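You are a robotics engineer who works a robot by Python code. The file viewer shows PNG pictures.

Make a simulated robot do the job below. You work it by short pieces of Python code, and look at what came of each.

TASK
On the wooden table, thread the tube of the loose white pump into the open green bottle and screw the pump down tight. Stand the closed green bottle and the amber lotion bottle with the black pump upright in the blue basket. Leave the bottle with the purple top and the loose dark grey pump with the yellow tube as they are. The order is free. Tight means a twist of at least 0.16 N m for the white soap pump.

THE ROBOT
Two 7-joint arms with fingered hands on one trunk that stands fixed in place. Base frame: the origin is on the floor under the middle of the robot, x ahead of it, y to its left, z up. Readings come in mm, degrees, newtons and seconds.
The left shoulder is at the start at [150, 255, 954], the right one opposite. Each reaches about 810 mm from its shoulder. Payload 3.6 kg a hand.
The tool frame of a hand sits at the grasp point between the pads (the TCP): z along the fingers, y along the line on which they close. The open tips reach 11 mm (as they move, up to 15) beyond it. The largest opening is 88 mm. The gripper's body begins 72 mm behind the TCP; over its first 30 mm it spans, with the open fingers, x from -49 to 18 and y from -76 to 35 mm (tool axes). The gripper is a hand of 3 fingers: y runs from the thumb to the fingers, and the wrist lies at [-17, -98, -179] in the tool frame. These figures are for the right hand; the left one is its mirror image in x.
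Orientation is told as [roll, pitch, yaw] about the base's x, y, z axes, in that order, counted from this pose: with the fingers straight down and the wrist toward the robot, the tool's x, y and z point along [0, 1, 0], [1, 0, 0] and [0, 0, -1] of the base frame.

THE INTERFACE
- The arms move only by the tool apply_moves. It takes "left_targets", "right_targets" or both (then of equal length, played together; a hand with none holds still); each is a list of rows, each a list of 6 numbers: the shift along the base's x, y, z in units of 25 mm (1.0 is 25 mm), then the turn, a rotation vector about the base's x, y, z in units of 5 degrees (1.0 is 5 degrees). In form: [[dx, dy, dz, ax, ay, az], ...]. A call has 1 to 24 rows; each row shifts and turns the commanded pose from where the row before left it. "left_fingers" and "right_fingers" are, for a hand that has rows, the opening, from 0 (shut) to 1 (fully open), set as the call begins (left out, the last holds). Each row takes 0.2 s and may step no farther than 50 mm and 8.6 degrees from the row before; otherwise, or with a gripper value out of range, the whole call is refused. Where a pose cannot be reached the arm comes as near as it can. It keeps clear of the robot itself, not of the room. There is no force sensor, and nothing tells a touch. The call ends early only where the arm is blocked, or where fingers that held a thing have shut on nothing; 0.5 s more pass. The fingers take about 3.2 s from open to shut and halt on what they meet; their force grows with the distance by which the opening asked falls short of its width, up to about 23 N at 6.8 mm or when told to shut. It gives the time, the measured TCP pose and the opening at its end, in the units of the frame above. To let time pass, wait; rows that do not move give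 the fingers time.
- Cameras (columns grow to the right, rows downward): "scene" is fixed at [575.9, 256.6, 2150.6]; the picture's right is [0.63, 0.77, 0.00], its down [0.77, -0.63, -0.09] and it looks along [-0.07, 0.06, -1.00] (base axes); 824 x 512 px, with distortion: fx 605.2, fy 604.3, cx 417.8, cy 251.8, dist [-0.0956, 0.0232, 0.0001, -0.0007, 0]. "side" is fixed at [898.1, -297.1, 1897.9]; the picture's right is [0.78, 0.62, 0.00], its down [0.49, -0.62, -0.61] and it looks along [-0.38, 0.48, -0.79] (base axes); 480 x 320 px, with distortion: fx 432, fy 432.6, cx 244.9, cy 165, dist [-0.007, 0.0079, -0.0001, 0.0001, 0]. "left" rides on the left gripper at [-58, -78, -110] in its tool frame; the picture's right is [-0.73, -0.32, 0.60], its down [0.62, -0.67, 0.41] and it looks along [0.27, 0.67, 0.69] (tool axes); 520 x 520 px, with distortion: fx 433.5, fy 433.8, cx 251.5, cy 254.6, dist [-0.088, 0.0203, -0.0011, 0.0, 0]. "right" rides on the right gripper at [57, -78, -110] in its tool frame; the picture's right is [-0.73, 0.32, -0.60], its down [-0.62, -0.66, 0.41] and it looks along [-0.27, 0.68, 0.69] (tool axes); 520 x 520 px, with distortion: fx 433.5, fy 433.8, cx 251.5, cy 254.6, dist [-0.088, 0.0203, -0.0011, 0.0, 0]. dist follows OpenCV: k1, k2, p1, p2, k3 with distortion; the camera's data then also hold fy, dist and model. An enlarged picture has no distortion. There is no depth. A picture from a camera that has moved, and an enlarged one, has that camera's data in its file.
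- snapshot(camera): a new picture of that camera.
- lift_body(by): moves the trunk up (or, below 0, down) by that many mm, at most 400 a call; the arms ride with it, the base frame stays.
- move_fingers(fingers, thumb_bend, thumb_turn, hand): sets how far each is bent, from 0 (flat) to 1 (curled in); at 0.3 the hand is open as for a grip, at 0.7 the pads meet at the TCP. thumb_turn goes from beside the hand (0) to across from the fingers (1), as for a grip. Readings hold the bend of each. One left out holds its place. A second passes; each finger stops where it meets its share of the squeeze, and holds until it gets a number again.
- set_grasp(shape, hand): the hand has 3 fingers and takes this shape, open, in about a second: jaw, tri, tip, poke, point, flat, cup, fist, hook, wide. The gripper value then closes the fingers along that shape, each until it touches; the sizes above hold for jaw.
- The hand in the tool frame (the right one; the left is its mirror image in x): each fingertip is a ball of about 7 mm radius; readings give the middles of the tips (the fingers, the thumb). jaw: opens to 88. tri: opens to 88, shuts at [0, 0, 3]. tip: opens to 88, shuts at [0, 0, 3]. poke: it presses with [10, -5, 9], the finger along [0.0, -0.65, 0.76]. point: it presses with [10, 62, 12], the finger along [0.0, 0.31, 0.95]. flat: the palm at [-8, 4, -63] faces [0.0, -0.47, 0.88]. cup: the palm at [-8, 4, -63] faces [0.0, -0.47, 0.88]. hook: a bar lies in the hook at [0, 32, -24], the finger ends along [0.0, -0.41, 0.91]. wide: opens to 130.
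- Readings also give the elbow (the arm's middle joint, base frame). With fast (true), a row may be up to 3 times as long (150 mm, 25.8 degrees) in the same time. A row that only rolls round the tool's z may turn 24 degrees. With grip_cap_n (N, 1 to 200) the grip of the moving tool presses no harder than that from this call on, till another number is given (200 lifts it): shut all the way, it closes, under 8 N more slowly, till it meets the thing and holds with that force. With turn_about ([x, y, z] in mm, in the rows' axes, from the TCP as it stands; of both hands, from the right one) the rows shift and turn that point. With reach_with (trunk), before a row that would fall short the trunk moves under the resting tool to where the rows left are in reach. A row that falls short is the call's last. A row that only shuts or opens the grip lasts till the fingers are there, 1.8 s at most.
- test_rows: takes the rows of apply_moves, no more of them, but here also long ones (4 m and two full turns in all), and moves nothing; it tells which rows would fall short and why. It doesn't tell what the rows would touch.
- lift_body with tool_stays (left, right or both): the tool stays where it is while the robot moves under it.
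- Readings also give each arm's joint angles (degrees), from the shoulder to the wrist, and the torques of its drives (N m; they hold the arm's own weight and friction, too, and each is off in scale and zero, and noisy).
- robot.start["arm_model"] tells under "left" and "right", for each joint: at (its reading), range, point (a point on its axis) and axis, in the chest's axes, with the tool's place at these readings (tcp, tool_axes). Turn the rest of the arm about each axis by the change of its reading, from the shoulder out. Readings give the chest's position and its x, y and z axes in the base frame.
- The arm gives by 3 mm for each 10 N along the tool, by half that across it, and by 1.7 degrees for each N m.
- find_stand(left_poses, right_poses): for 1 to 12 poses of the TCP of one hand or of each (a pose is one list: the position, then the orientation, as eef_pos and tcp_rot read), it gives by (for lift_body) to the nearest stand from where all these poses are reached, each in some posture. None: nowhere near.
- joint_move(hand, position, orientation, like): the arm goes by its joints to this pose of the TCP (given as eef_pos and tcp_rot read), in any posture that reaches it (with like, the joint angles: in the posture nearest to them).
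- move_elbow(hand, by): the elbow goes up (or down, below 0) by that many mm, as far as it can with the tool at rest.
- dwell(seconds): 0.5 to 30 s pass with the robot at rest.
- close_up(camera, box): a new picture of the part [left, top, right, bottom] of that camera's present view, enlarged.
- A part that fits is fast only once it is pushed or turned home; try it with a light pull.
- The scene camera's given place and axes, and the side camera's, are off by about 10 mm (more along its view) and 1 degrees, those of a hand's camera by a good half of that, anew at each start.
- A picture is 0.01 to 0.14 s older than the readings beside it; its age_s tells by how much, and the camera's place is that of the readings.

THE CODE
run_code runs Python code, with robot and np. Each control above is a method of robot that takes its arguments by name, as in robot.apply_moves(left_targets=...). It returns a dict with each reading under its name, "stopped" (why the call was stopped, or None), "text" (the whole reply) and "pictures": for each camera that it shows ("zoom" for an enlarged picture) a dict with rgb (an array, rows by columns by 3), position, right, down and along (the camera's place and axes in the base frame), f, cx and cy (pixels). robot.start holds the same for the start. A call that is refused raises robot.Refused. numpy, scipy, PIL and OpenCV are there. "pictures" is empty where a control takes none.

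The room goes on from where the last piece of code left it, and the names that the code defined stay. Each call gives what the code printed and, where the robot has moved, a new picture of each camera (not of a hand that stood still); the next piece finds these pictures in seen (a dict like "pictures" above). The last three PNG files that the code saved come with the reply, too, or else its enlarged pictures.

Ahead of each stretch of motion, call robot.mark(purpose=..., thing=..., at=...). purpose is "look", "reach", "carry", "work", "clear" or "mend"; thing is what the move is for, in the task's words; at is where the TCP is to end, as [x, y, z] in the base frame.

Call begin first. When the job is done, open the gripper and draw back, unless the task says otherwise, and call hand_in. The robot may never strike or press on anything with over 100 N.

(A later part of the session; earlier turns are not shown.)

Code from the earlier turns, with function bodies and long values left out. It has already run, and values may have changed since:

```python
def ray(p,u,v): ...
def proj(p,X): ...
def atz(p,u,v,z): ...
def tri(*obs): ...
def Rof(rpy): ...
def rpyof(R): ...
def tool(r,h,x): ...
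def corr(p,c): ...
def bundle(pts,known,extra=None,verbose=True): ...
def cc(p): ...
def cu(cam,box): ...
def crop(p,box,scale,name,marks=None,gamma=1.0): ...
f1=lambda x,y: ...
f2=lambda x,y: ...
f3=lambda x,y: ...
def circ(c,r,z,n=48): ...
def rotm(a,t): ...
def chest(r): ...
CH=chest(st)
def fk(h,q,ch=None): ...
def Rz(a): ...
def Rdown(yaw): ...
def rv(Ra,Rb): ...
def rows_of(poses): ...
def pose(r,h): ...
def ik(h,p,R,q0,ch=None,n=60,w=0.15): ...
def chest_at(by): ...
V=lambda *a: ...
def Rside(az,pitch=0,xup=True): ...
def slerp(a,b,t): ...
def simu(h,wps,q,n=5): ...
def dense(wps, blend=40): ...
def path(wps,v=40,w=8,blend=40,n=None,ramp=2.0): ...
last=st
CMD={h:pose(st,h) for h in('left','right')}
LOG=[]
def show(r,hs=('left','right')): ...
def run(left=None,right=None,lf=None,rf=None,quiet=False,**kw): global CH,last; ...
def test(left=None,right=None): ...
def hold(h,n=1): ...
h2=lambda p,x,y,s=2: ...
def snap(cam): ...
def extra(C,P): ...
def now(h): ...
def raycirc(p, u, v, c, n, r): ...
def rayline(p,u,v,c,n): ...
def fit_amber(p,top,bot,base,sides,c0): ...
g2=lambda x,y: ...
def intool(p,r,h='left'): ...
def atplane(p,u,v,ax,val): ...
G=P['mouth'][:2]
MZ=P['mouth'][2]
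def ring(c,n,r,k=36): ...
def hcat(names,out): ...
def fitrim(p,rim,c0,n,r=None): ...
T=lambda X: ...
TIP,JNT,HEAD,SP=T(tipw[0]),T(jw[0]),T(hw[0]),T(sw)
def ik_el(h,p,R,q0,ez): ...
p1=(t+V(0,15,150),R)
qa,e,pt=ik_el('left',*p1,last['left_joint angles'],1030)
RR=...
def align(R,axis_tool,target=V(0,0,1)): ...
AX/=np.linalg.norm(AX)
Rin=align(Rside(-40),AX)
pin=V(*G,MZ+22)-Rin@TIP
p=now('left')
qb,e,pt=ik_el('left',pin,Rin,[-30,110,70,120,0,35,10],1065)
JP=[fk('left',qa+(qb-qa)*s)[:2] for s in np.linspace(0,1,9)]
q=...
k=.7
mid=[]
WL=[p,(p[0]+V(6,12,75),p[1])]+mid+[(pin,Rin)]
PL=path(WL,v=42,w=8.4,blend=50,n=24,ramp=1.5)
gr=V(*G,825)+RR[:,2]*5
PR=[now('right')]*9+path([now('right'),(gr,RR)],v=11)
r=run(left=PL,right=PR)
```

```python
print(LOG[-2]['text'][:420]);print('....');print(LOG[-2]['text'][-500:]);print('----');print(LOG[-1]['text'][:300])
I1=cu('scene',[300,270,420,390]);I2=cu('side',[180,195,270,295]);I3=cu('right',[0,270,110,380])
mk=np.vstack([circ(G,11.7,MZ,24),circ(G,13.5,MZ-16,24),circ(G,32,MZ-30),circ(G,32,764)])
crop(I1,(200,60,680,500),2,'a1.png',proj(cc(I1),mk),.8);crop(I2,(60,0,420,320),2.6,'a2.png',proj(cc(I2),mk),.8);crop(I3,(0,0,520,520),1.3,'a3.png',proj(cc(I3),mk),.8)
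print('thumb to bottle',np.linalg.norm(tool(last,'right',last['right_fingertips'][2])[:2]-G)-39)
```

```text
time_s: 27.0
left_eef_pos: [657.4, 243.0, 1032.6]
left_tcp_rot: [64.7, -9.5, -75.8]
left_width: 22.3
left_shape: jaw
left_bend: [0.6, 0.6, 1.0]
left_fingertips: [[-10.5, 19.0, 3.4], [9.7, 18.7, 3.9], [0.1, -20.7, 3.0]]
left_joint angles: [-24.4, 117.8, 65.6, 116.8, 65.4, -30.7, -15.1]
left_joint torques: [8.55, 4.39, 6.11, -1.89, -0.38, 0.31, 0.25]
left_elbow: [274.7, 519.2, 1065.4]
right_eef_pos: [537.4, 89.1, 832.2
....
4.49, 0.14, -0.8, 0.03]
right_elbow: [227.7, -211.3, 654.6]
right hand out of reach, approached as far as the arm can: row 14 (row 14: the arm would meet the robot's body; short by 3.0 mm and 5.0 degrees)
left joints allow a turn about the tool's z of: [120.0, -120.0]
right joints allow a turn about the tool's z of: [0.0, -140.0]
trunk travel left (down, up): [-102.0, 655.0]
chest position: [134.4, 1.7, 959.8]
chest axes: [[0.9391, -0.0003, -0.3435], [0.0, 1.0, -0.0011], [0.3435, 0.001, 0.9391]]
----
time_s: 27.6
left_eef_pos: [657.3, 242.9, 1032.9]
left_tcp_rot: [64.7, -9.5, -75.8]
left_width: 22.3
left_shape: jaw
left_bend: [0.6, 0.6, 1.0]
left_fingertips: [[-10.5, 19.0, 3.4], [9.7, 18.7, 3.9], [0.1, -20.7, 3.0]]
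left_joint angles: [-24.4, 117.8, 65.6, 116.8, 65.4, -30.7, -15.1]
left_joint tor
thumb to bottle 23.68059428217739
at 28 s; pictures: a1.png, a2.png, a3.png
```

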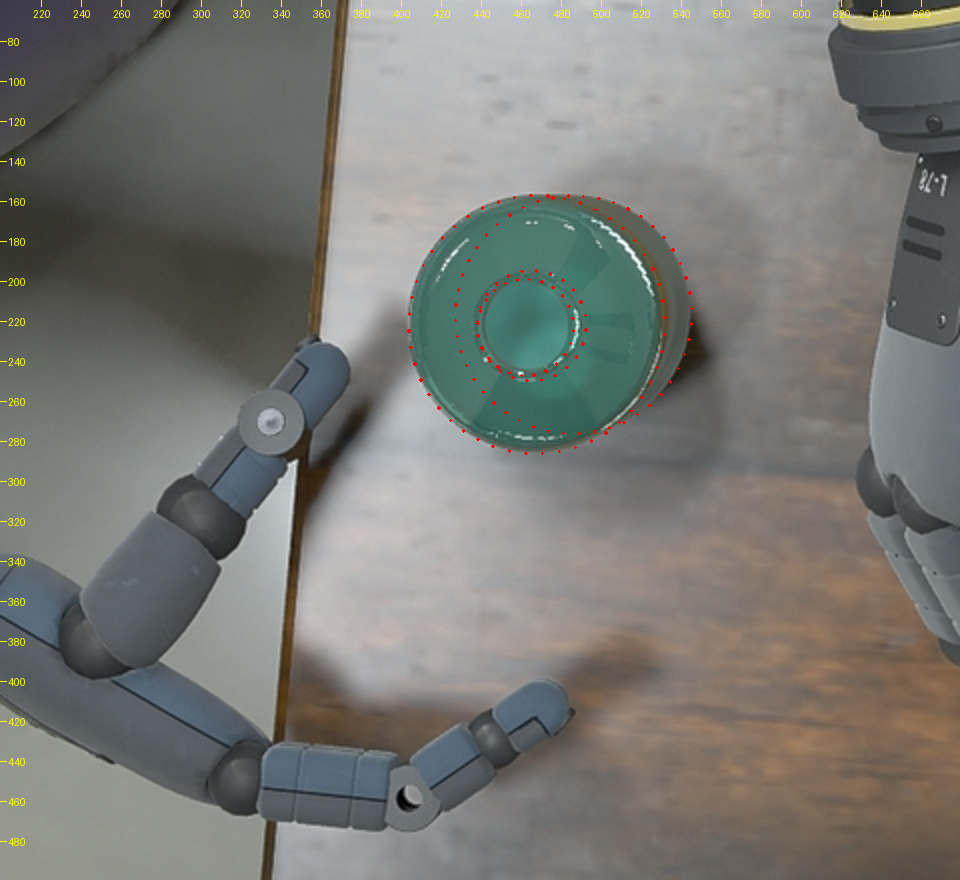

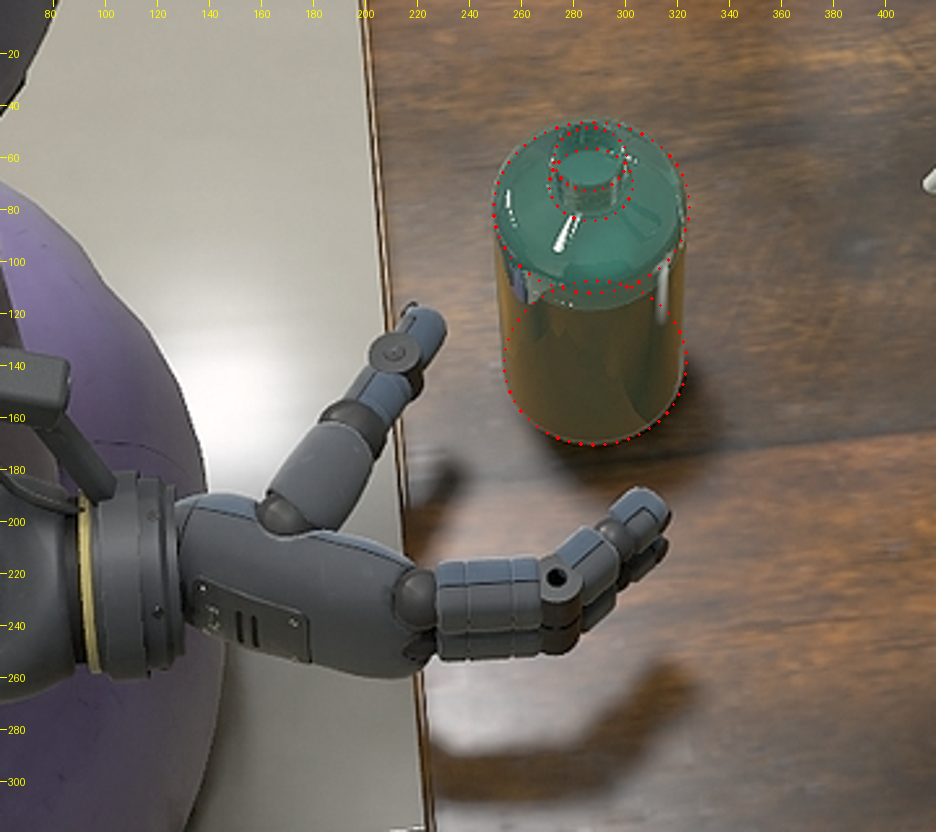

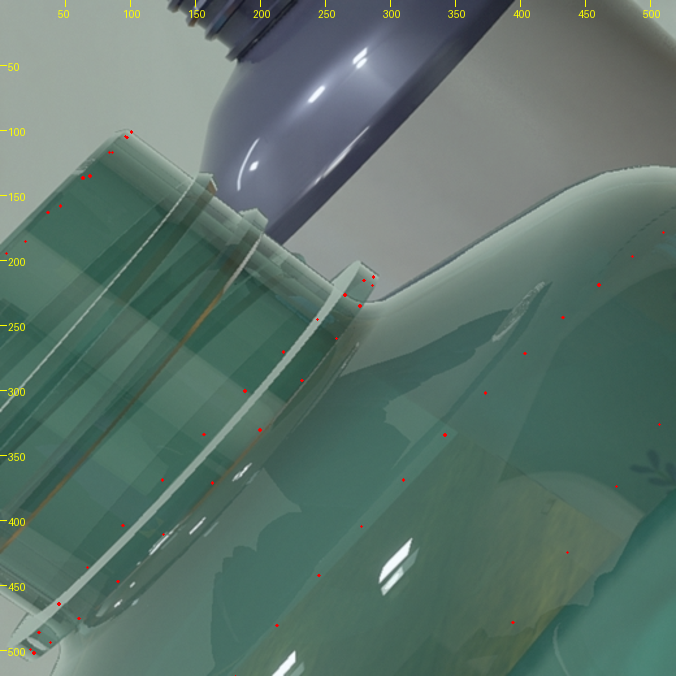

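```python
def run(left=None,right=None,lf=None,rf=None,quiet=False,check=True,**kw):
    global last,CH
    Ps={h:p for h,p in(('left',left),('right',right)) if p is not None}
    N=max(len(p) for p in Ps.values());assert N<=25,N
    Ps={h:list(p)+[p[-1]]*(N-len(p)) for h,p in Ps.items()}
    a={h+'_targets':[[float(x) for x in r] for r in rows_of(p)] for h,p in Ps.items()}
    if check:
        tx=robot.test_rows(**a)['text'];assert tx.startswith('every row'),tx
    if lf is not None: a['left_fingers']=lf
    if rf is not None: a['right_fingers']=rf
    r=robot.apply_moves(**a,**kw);last=r;CH=chest(r);LOG.append(r)
    for h,p in Ps.items(): CMD[h]=p[-1]
    bad=r['stopped'] or 'out of reach' in r['text']
    if not quiet or bad: show(r,Ps)
    assert not bad,r['text']
    return r
RHOLD=Rside(110,5);PHOLD=V(*G,825)+RHOLD[:,2]*5
PL2=path([now('left')]+PL[16::2],v=30,w=7,blend=20,ramp=1.5)
PR=path([now('right'),(PHOLD-RHOLD[:,2]*45,RHOLD)],n=len(PL2)-1)
print(len(PL2),PL2[-1][0],rpyof(PL2[-1][1]),PR[-1][0],rpyof(PR[-1][1]))
test(left=PL2+[(pin-V(0,0,z),Rin) for z in (40,80,120,158)]);test(right=PR+[(PHOLD,RHOLD)])
robot.mark(purpose='mend',thing='open green bottle',at=[float(x) for x in PR[-1][0]])
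r=run(left=PL2,right=PR);print(r['left_elbow'],r['right_elbow'])
```

```text
12 [ 515.8  153.  1056.2] [  88.9    2.3 -130. ] [529.3 114.7 828.5] [85.  0. 20.]
every row is in reach
left fingertips at the last pose, as now bent (base frame): [[505.0, 136.0, 886.0], [505.0, 135.0, 906.0], [530.0, 167.0, 898.0]]
every row is in reach
right fingertips at the last pose, as now bent (base frame): [[560.0, 179.0, 835.0], [561.0, 177.0, 815.0], [464.0, 141.0, 825.0]]
t 30.1 stopped None chest [135.5, -0.1, 959.1]
  left [512.8, 152.2, 1054.8] [88.7, 2.3, -130.0] w 22.2 | off [-3.  -0.8 -1.4] [0.1 0.1 0. ]
     q [9.8, 121.0, 22.6, 126.3, 40.7, 34.9, -14.9] tau [5.75, 6.07, 4.68, -2.71, 0.31, 0.11, 0.29] tips [[-9.7, 18.4, 2.4], [10.5, 18.0, 4.0], [0.1, -20.7, 3.0]]
  right [528.3, 115.3, 828.7] [84.9, 0.1, 19.9] w 87.8 | off [-1.   0.6  0.2] [-0.1  0.1 -0.1]
     q [55.7, 13.6, -48.2, 107.7, -117.2, 34.7, -113.3] tau [10.43, -1.55, 4.06, 4.14, 0.08, -0.69, 0.03] tips [[10.2, 51.1, 3.4], [-10.3, 51.6, 3.5], [0.0, -53.0, 1.3]]
[207.1, 515.4, 1113.0] [346.4, -305.6, 715.1]
at 30 s; pictures: scene, right, left, side
```

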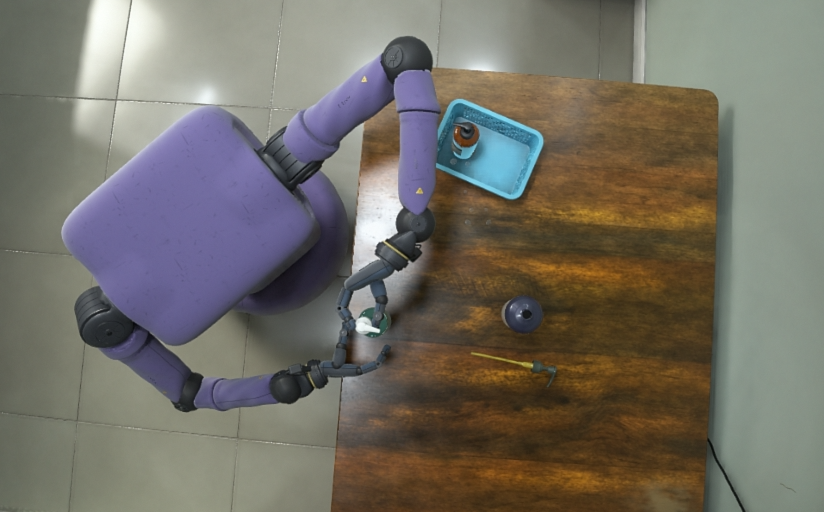

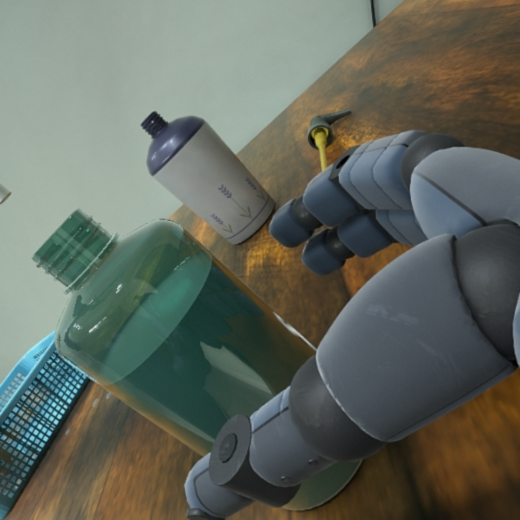

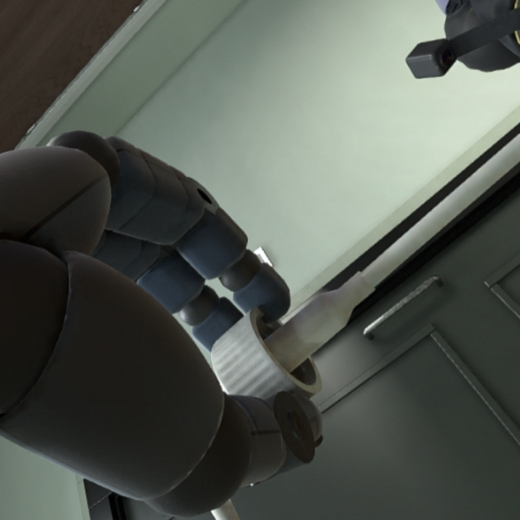

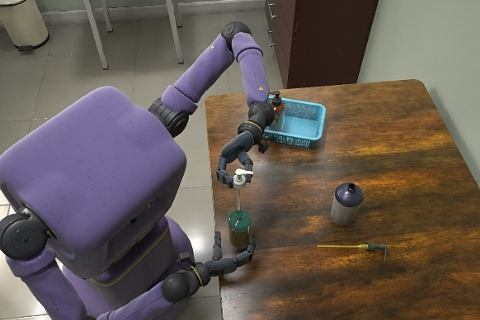

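```python
r5=last
J1=cu('right',[0,170,140,310]);J2=cu('side',[205,162,275,232]);J3=cu('scene',[330,285,415,365]);J4=cu('left',[200,120,520,440])
tl,Rl=now('left')
mk=np.vstack([circ(G,11.7,MZ,24),circ(G,13.5,MZ-16,24),[tl+Rl@x for x in (TIP,JNT,HEAD,SP)]])
crop(J1,(0,0,520,520),2,'a1.png',proj(cc(J1),mk),.8);crop(J2,(140,0,340,320),4,'a2.png',proj(cc(J2),mk),.8);crop(J3,(240,90,560,400),3,'a3.png',proj(cc(J3),mk),.9)
```

```text
at 30 s; pictures: a1.png, a2.png, a3.png
```

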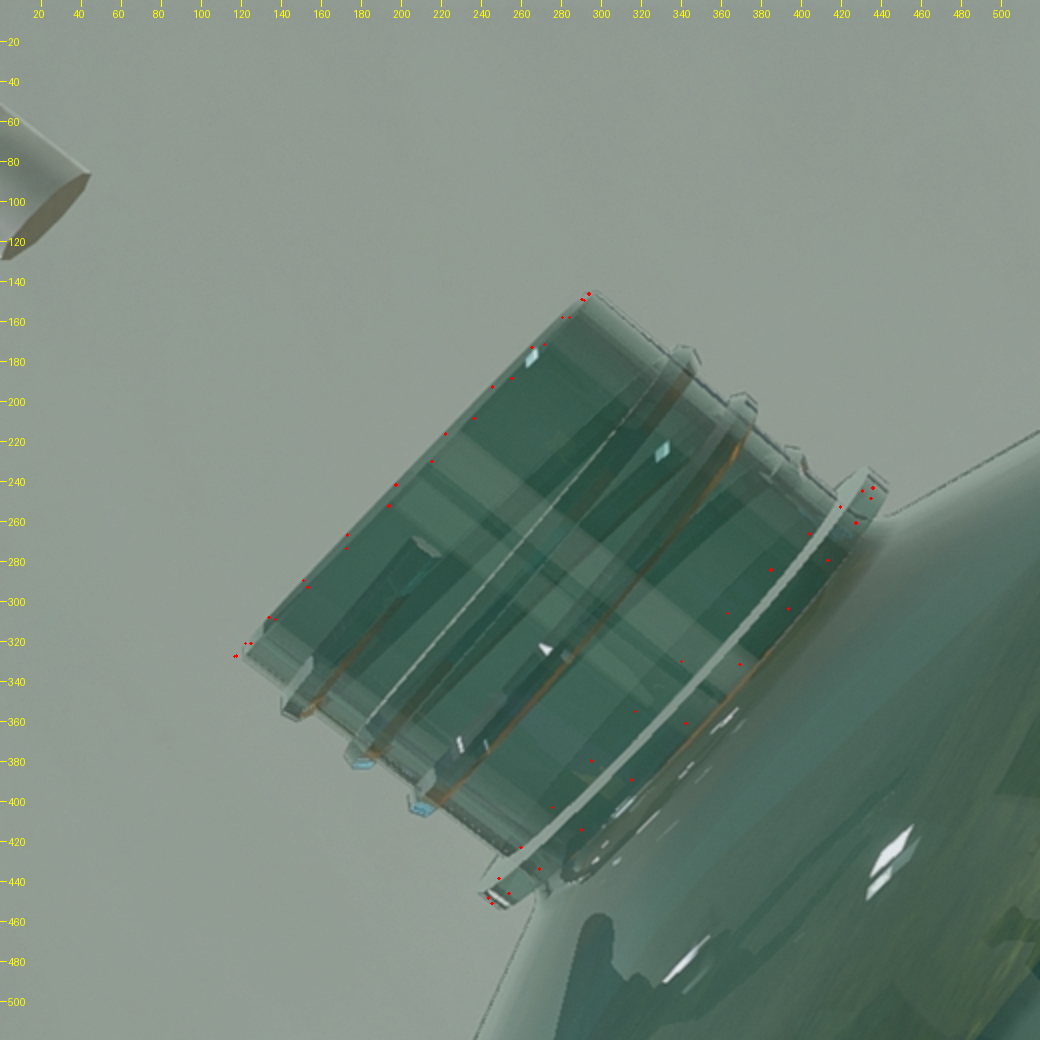

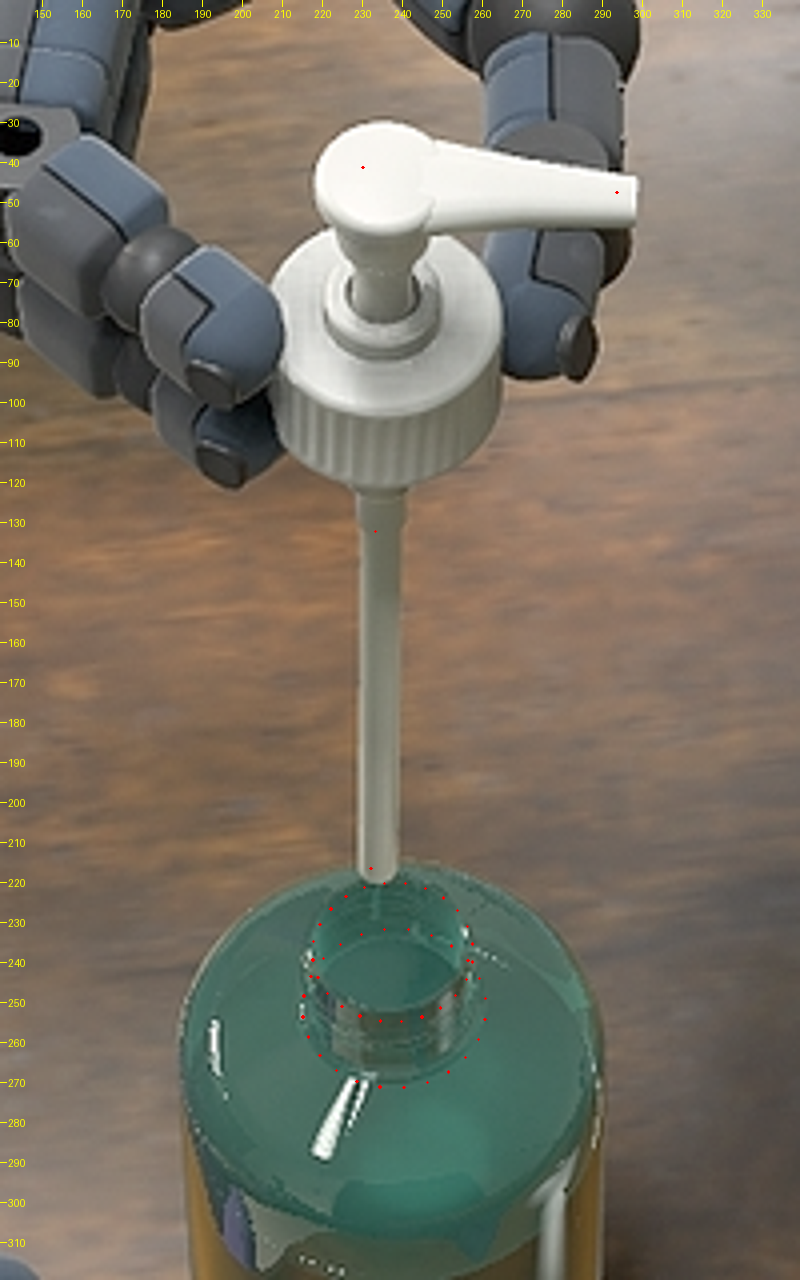

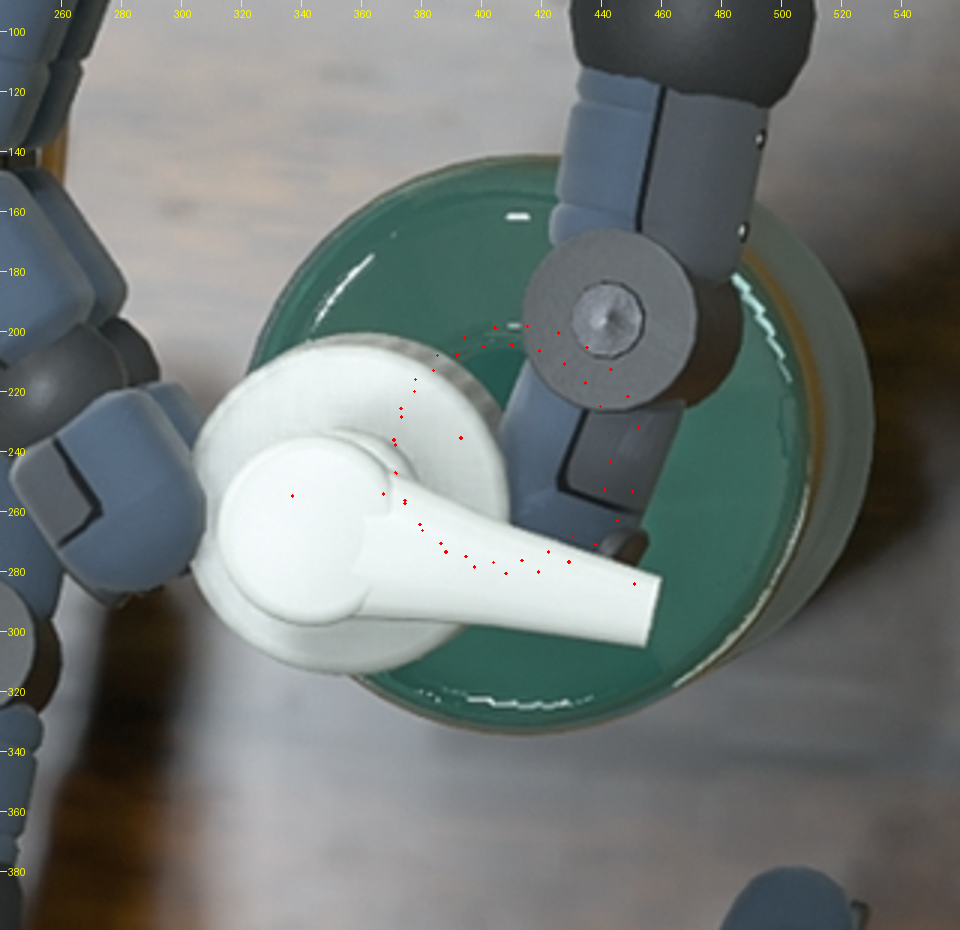

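```python
j1,j2,j3=cc(J1),cc(J2),cc(J3)
s2=lambda x,y:(j2,140+x/4-.5,y/4-.5);s3=lambda x,y:(j3,240+x/3-.5,90+y/3-.5)
tp=tri(h2(j1,45,217),s2(377,867));mo=tri(h2(j1,420,473),s2(389,947));he=tri(s2(378,178),s3(304,530));ct=tri(s2(386,321),s3(350,510));sp=tri(s2(637,200),s3(654,612))
for n,x in dict(tip=tp,mouth=mo,head=he,ctop=ct,spout=sp).items(): print(n,x,Rl.T@(x[0]-tl))
robot.mark(purpose='reach',thing='open green bottle',at=[float(x) for x in PHOLD])
r=run(right=path([now('right'),(PHOLD,RHOLD)],v=12),rf=0.9)
tr,Rr=now('right');print('bottle in right tool',Rr.T@(V(*G,tr[2])-tr))
K1=cu('scene',[330,285,415,365]);K2=cu('side',[205,200,275,265])
```

```text
tip (array([513.4, 152.6, 921.7]), array([0.9, 0.9])) [-133.     4.7    3.2]
mouth (array([515.3, 152.2, 902.4]), array([0.5, 0.5])) [-152.3    4.5    5.4]
head (array([ 517.4,  150.8, 1095.5]), array([0.1, 0.1])) [40.7 -3.5  3.5]
ctop (array([ 517.2,  151.9, 1062.9]), array([0.1, 0.1])) [ 8.1 -2.9  3.4]
spout (array([ 543.7,  170.1, 1092.5]), array([0.1, 0.1])) [ 36.6 -35.1  11.4]
t 31.7 stopped None chest [135.5, 0.1, 959.1]
  right [515.9, 158.1, 823.8] [84.9, 0.3, 20.0] w 77.4 | off [ 1.9  1.2 -0.8] [-0.2  0.2  0. ]
     q [54.4, 7.0, -50.3, 105.5, -126.0, 35.2, -109.6] tau [10.71, -3.27, 3.38, 4.15, 0.2, -0.87, -0.03] tips [[10.2, 46.8, 3.0], [-9.9, 46.9, 3.4], [-0.1, -47.0, 2.5]]
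bottle in right tool [-0.5 -2.3 -5.5]
at 32 s; pictures: scene, right, side, 190_zoom.png, 191_zoom.png
```

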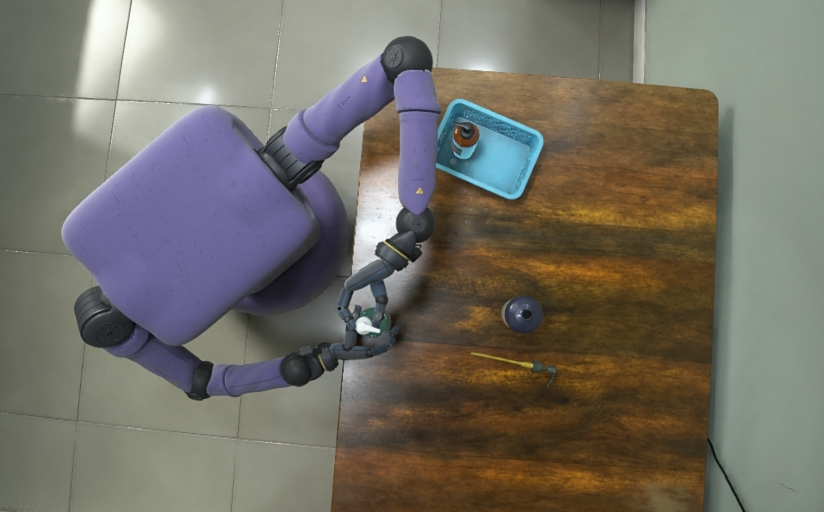

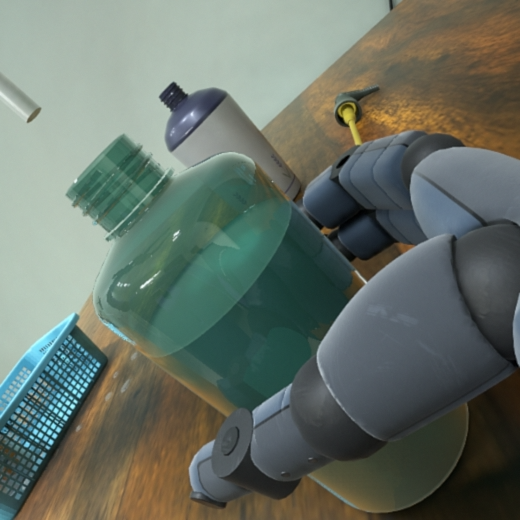

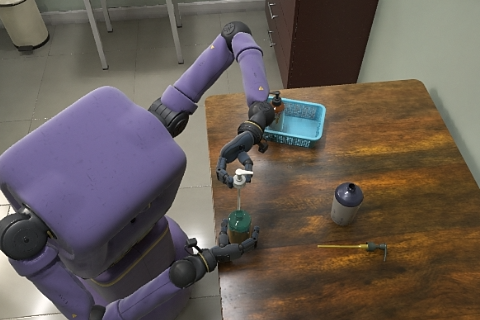

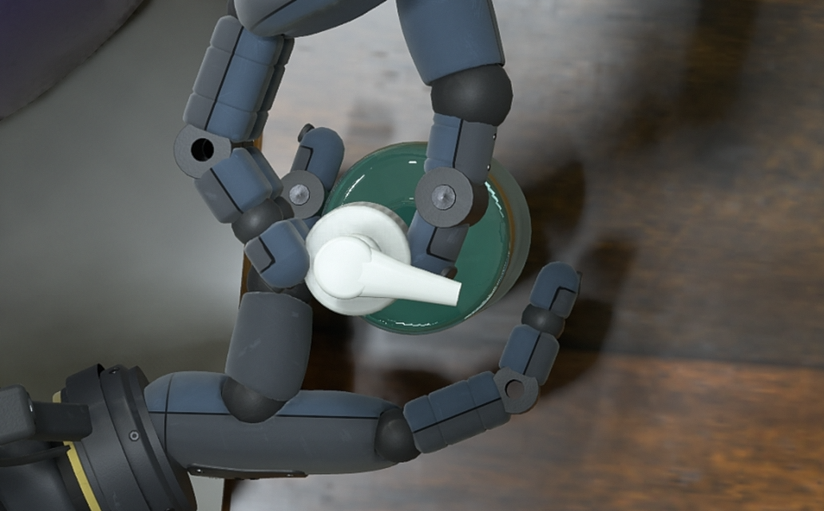

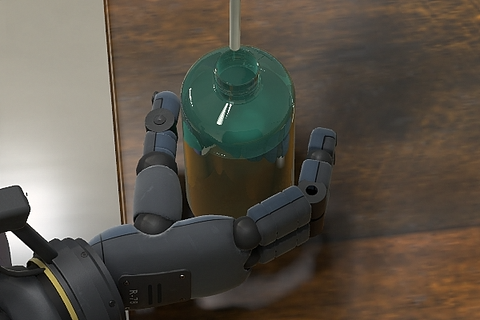

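```python
K3=cu('right',[0,70,200,270])
p=now('right');q=(p[0]-2.5*p[1][:,1],p[1])
r=run(right=[p,q,q,q,q,q,q,q],rf=0.0)
K4=cu('right',[0,70,200,270]);K5=cu('side',[205,200,275,265]);K6=cu('scene',[330,285,415,365])
mk=np.vstack([circ(G,11.7,MZ,24),circ(G,13.5,MZ-16,24),circ(G,32,MZ-28),circ(G,32,764),[tp[0]]])
crop(K4,(0,0,520,520),2,'a1.png',proj(cc(K4),mk),.8);crop(K5,(120,20,360,320),3.5,'a2.png',proj(cc(K5),mk),.8);crop(K6,(240,90,600,420),2.5,'a3.png',proj(cc(K6),mk),.9)
```

```text
t 33.4 stopped None chest [135.5, 0.2, 959.1]
  right [512.3, 156.0, 825.4] [84.9, 0.1, 20.0] w 53.3 | off [-1.3 -1.2  1.6] [ 0.1 -0.2  0. ]
     q [54.1, 7.0, -50.3, 106.0, -126.4, 35.3, -109.4] tau [10.73, -2.5, 3.71, 4.49, 0.19, -0.86, 0.07] tips [[10.6, 34.1, 3.2], [-9.6, 33.8, 2.4], [0.0, -35.8, 2.9]]
at 33 s; pictures: scene, right, side, a1.png, a2.png, a3.png
```

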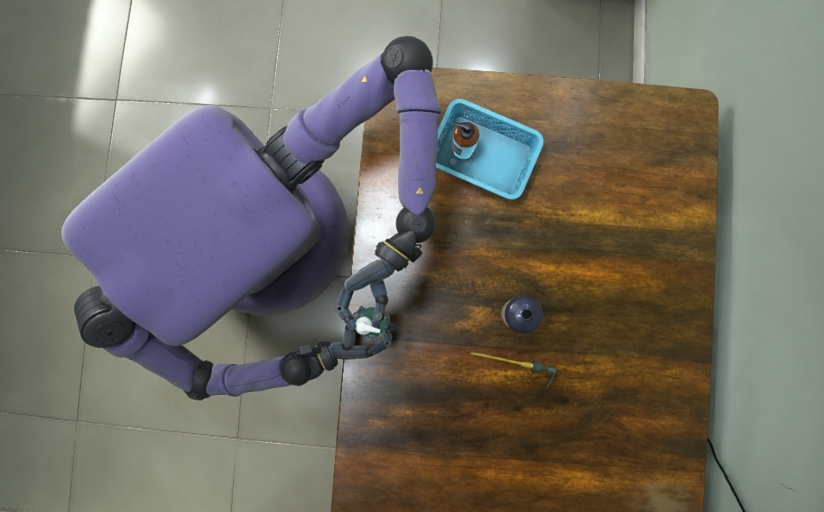

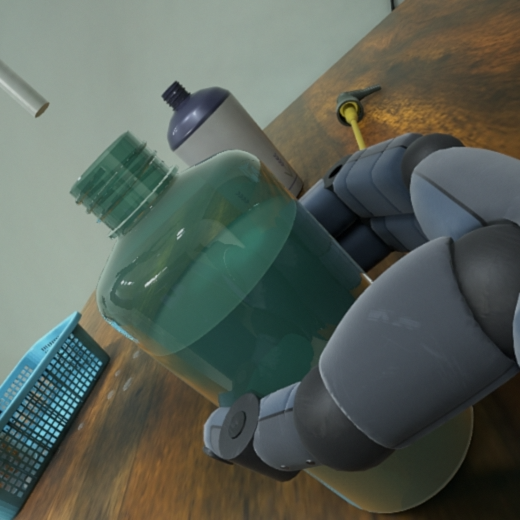

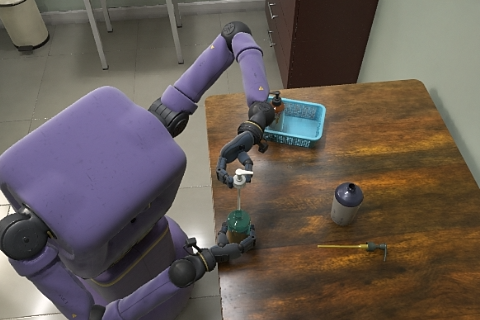

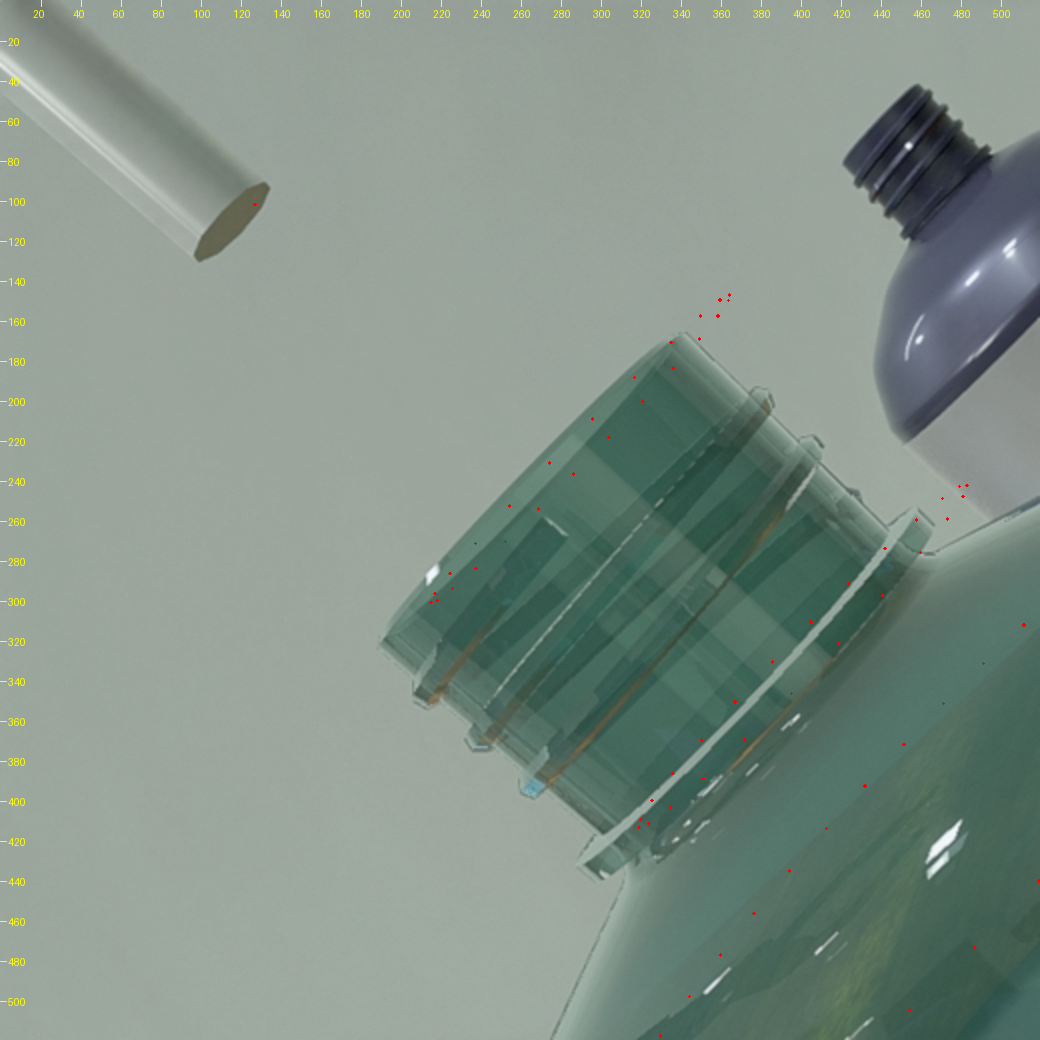

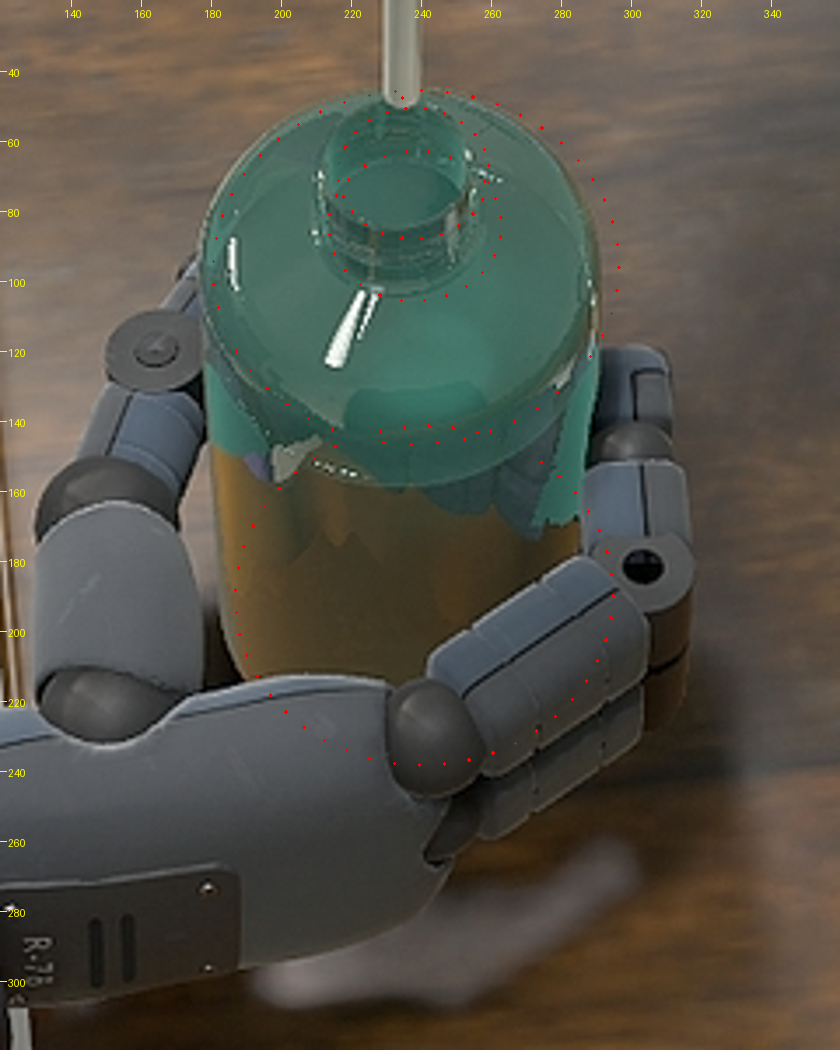

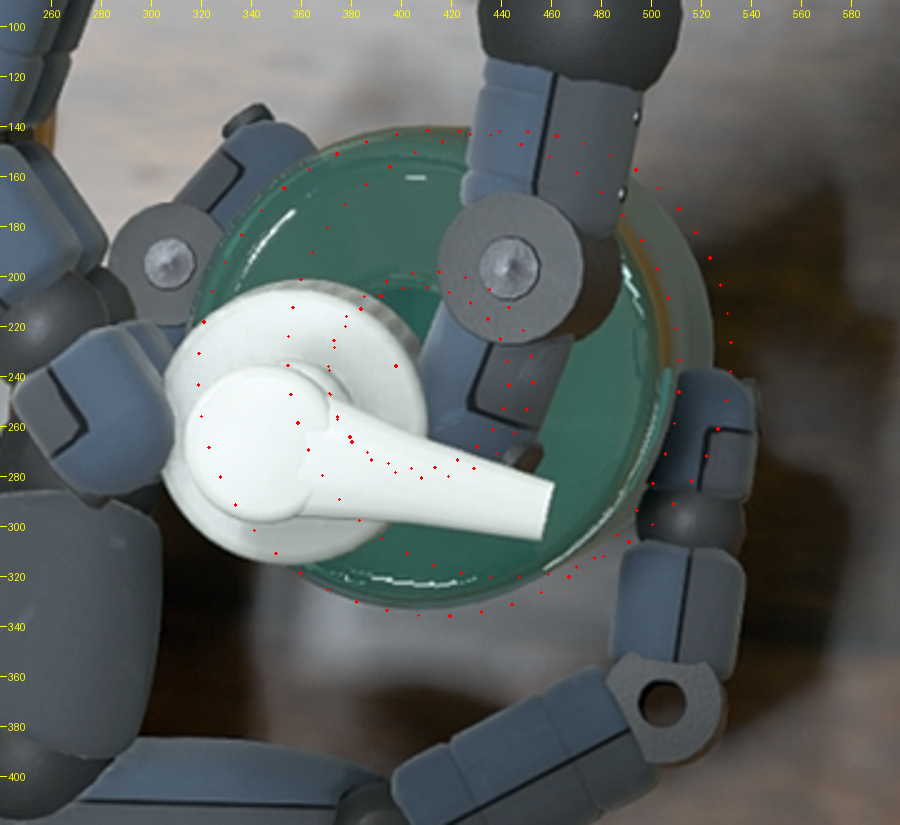

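```python
k4,k5=cc(K4),cc(K5)
mo2=tri(h2(k4,532,487),(k5,120+396/3.5-.5,20+168/3.5-.5));tp2=tri(h2(k4,232,222),(k5,120+402/3.5-.5,20+94/3.5-.5));print(mo2,tp2)
G=V(513.7,151.3)
p=now('left')
Rn=align(p[1],p[1].T@V(0.012,-0.017,1))
CT=Rl.T@(ct[0]-tl)
pe=V(*G,ct[0][2]-129)-Rn@CT
print(pe,rpyof(Rn))
WL=[p,(p[0]+V(-.3,-.7,-40),p[1]),(pe,Rn)]
robot.mark(purpose='work',thing='tube of the white pump, into the green bottle',at=[float(pe[0]),float(pe[1]),905.])
r=run(left=path(WL,v=12,blend=20,ramp=3));print(r['left_elbow'])
M1=cu('right',[0,50,220,270]);M2=cu('left',[200,180,460,440]);M3=cu('side',[205,185,275,250]);M4=cu('scene',[330,285,415,365])
crop(M1,(0,0,520,520),2,'a1.png',None,.7);crop(M2,(0,0,520,520),2,'a2.png',None,.7)
crop(M3,(150,20,330,260),3.5,'b1.png',None,.8);crop(M4,(280,110,560,370),3,'b2.png',None,1);hcat(['b1.png','b2.png'],'a3.png')
```

```text
(array([512.3, 151.4, 902.4]), array([0.6, 0.6])) (array([512.5, 153.2, 921.7]), array([0.4, 0.4]))
[509.4 151.5 925.7] [  89.9    2.  -130. ]
t 36.6 stopped None chest [135.6, 0.2, 959.1]
  left [510.4, 152.7, 924.3] [89.9, 2.0, -129.9] w 22.1 | off [ 1.   1.2 -1.4] [-0.  -0.   0.1]
     q [-15.4, 111.1, 26.8, 132.8, 40.0, 29.6, -40.2] tau [6.46, 5.44, 5.52, -0.37, 0.27, 0.3, 0.22] tips [[-9.7, 18.4, 2.4], [10.5, 18.0, 4.0], [0.1, -20.7, 3.0]]
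[245.0, 538.6, 1040.1]
at 37 s; pictures: scene, right, left, side, a1.png, a2.png, a3.png
```

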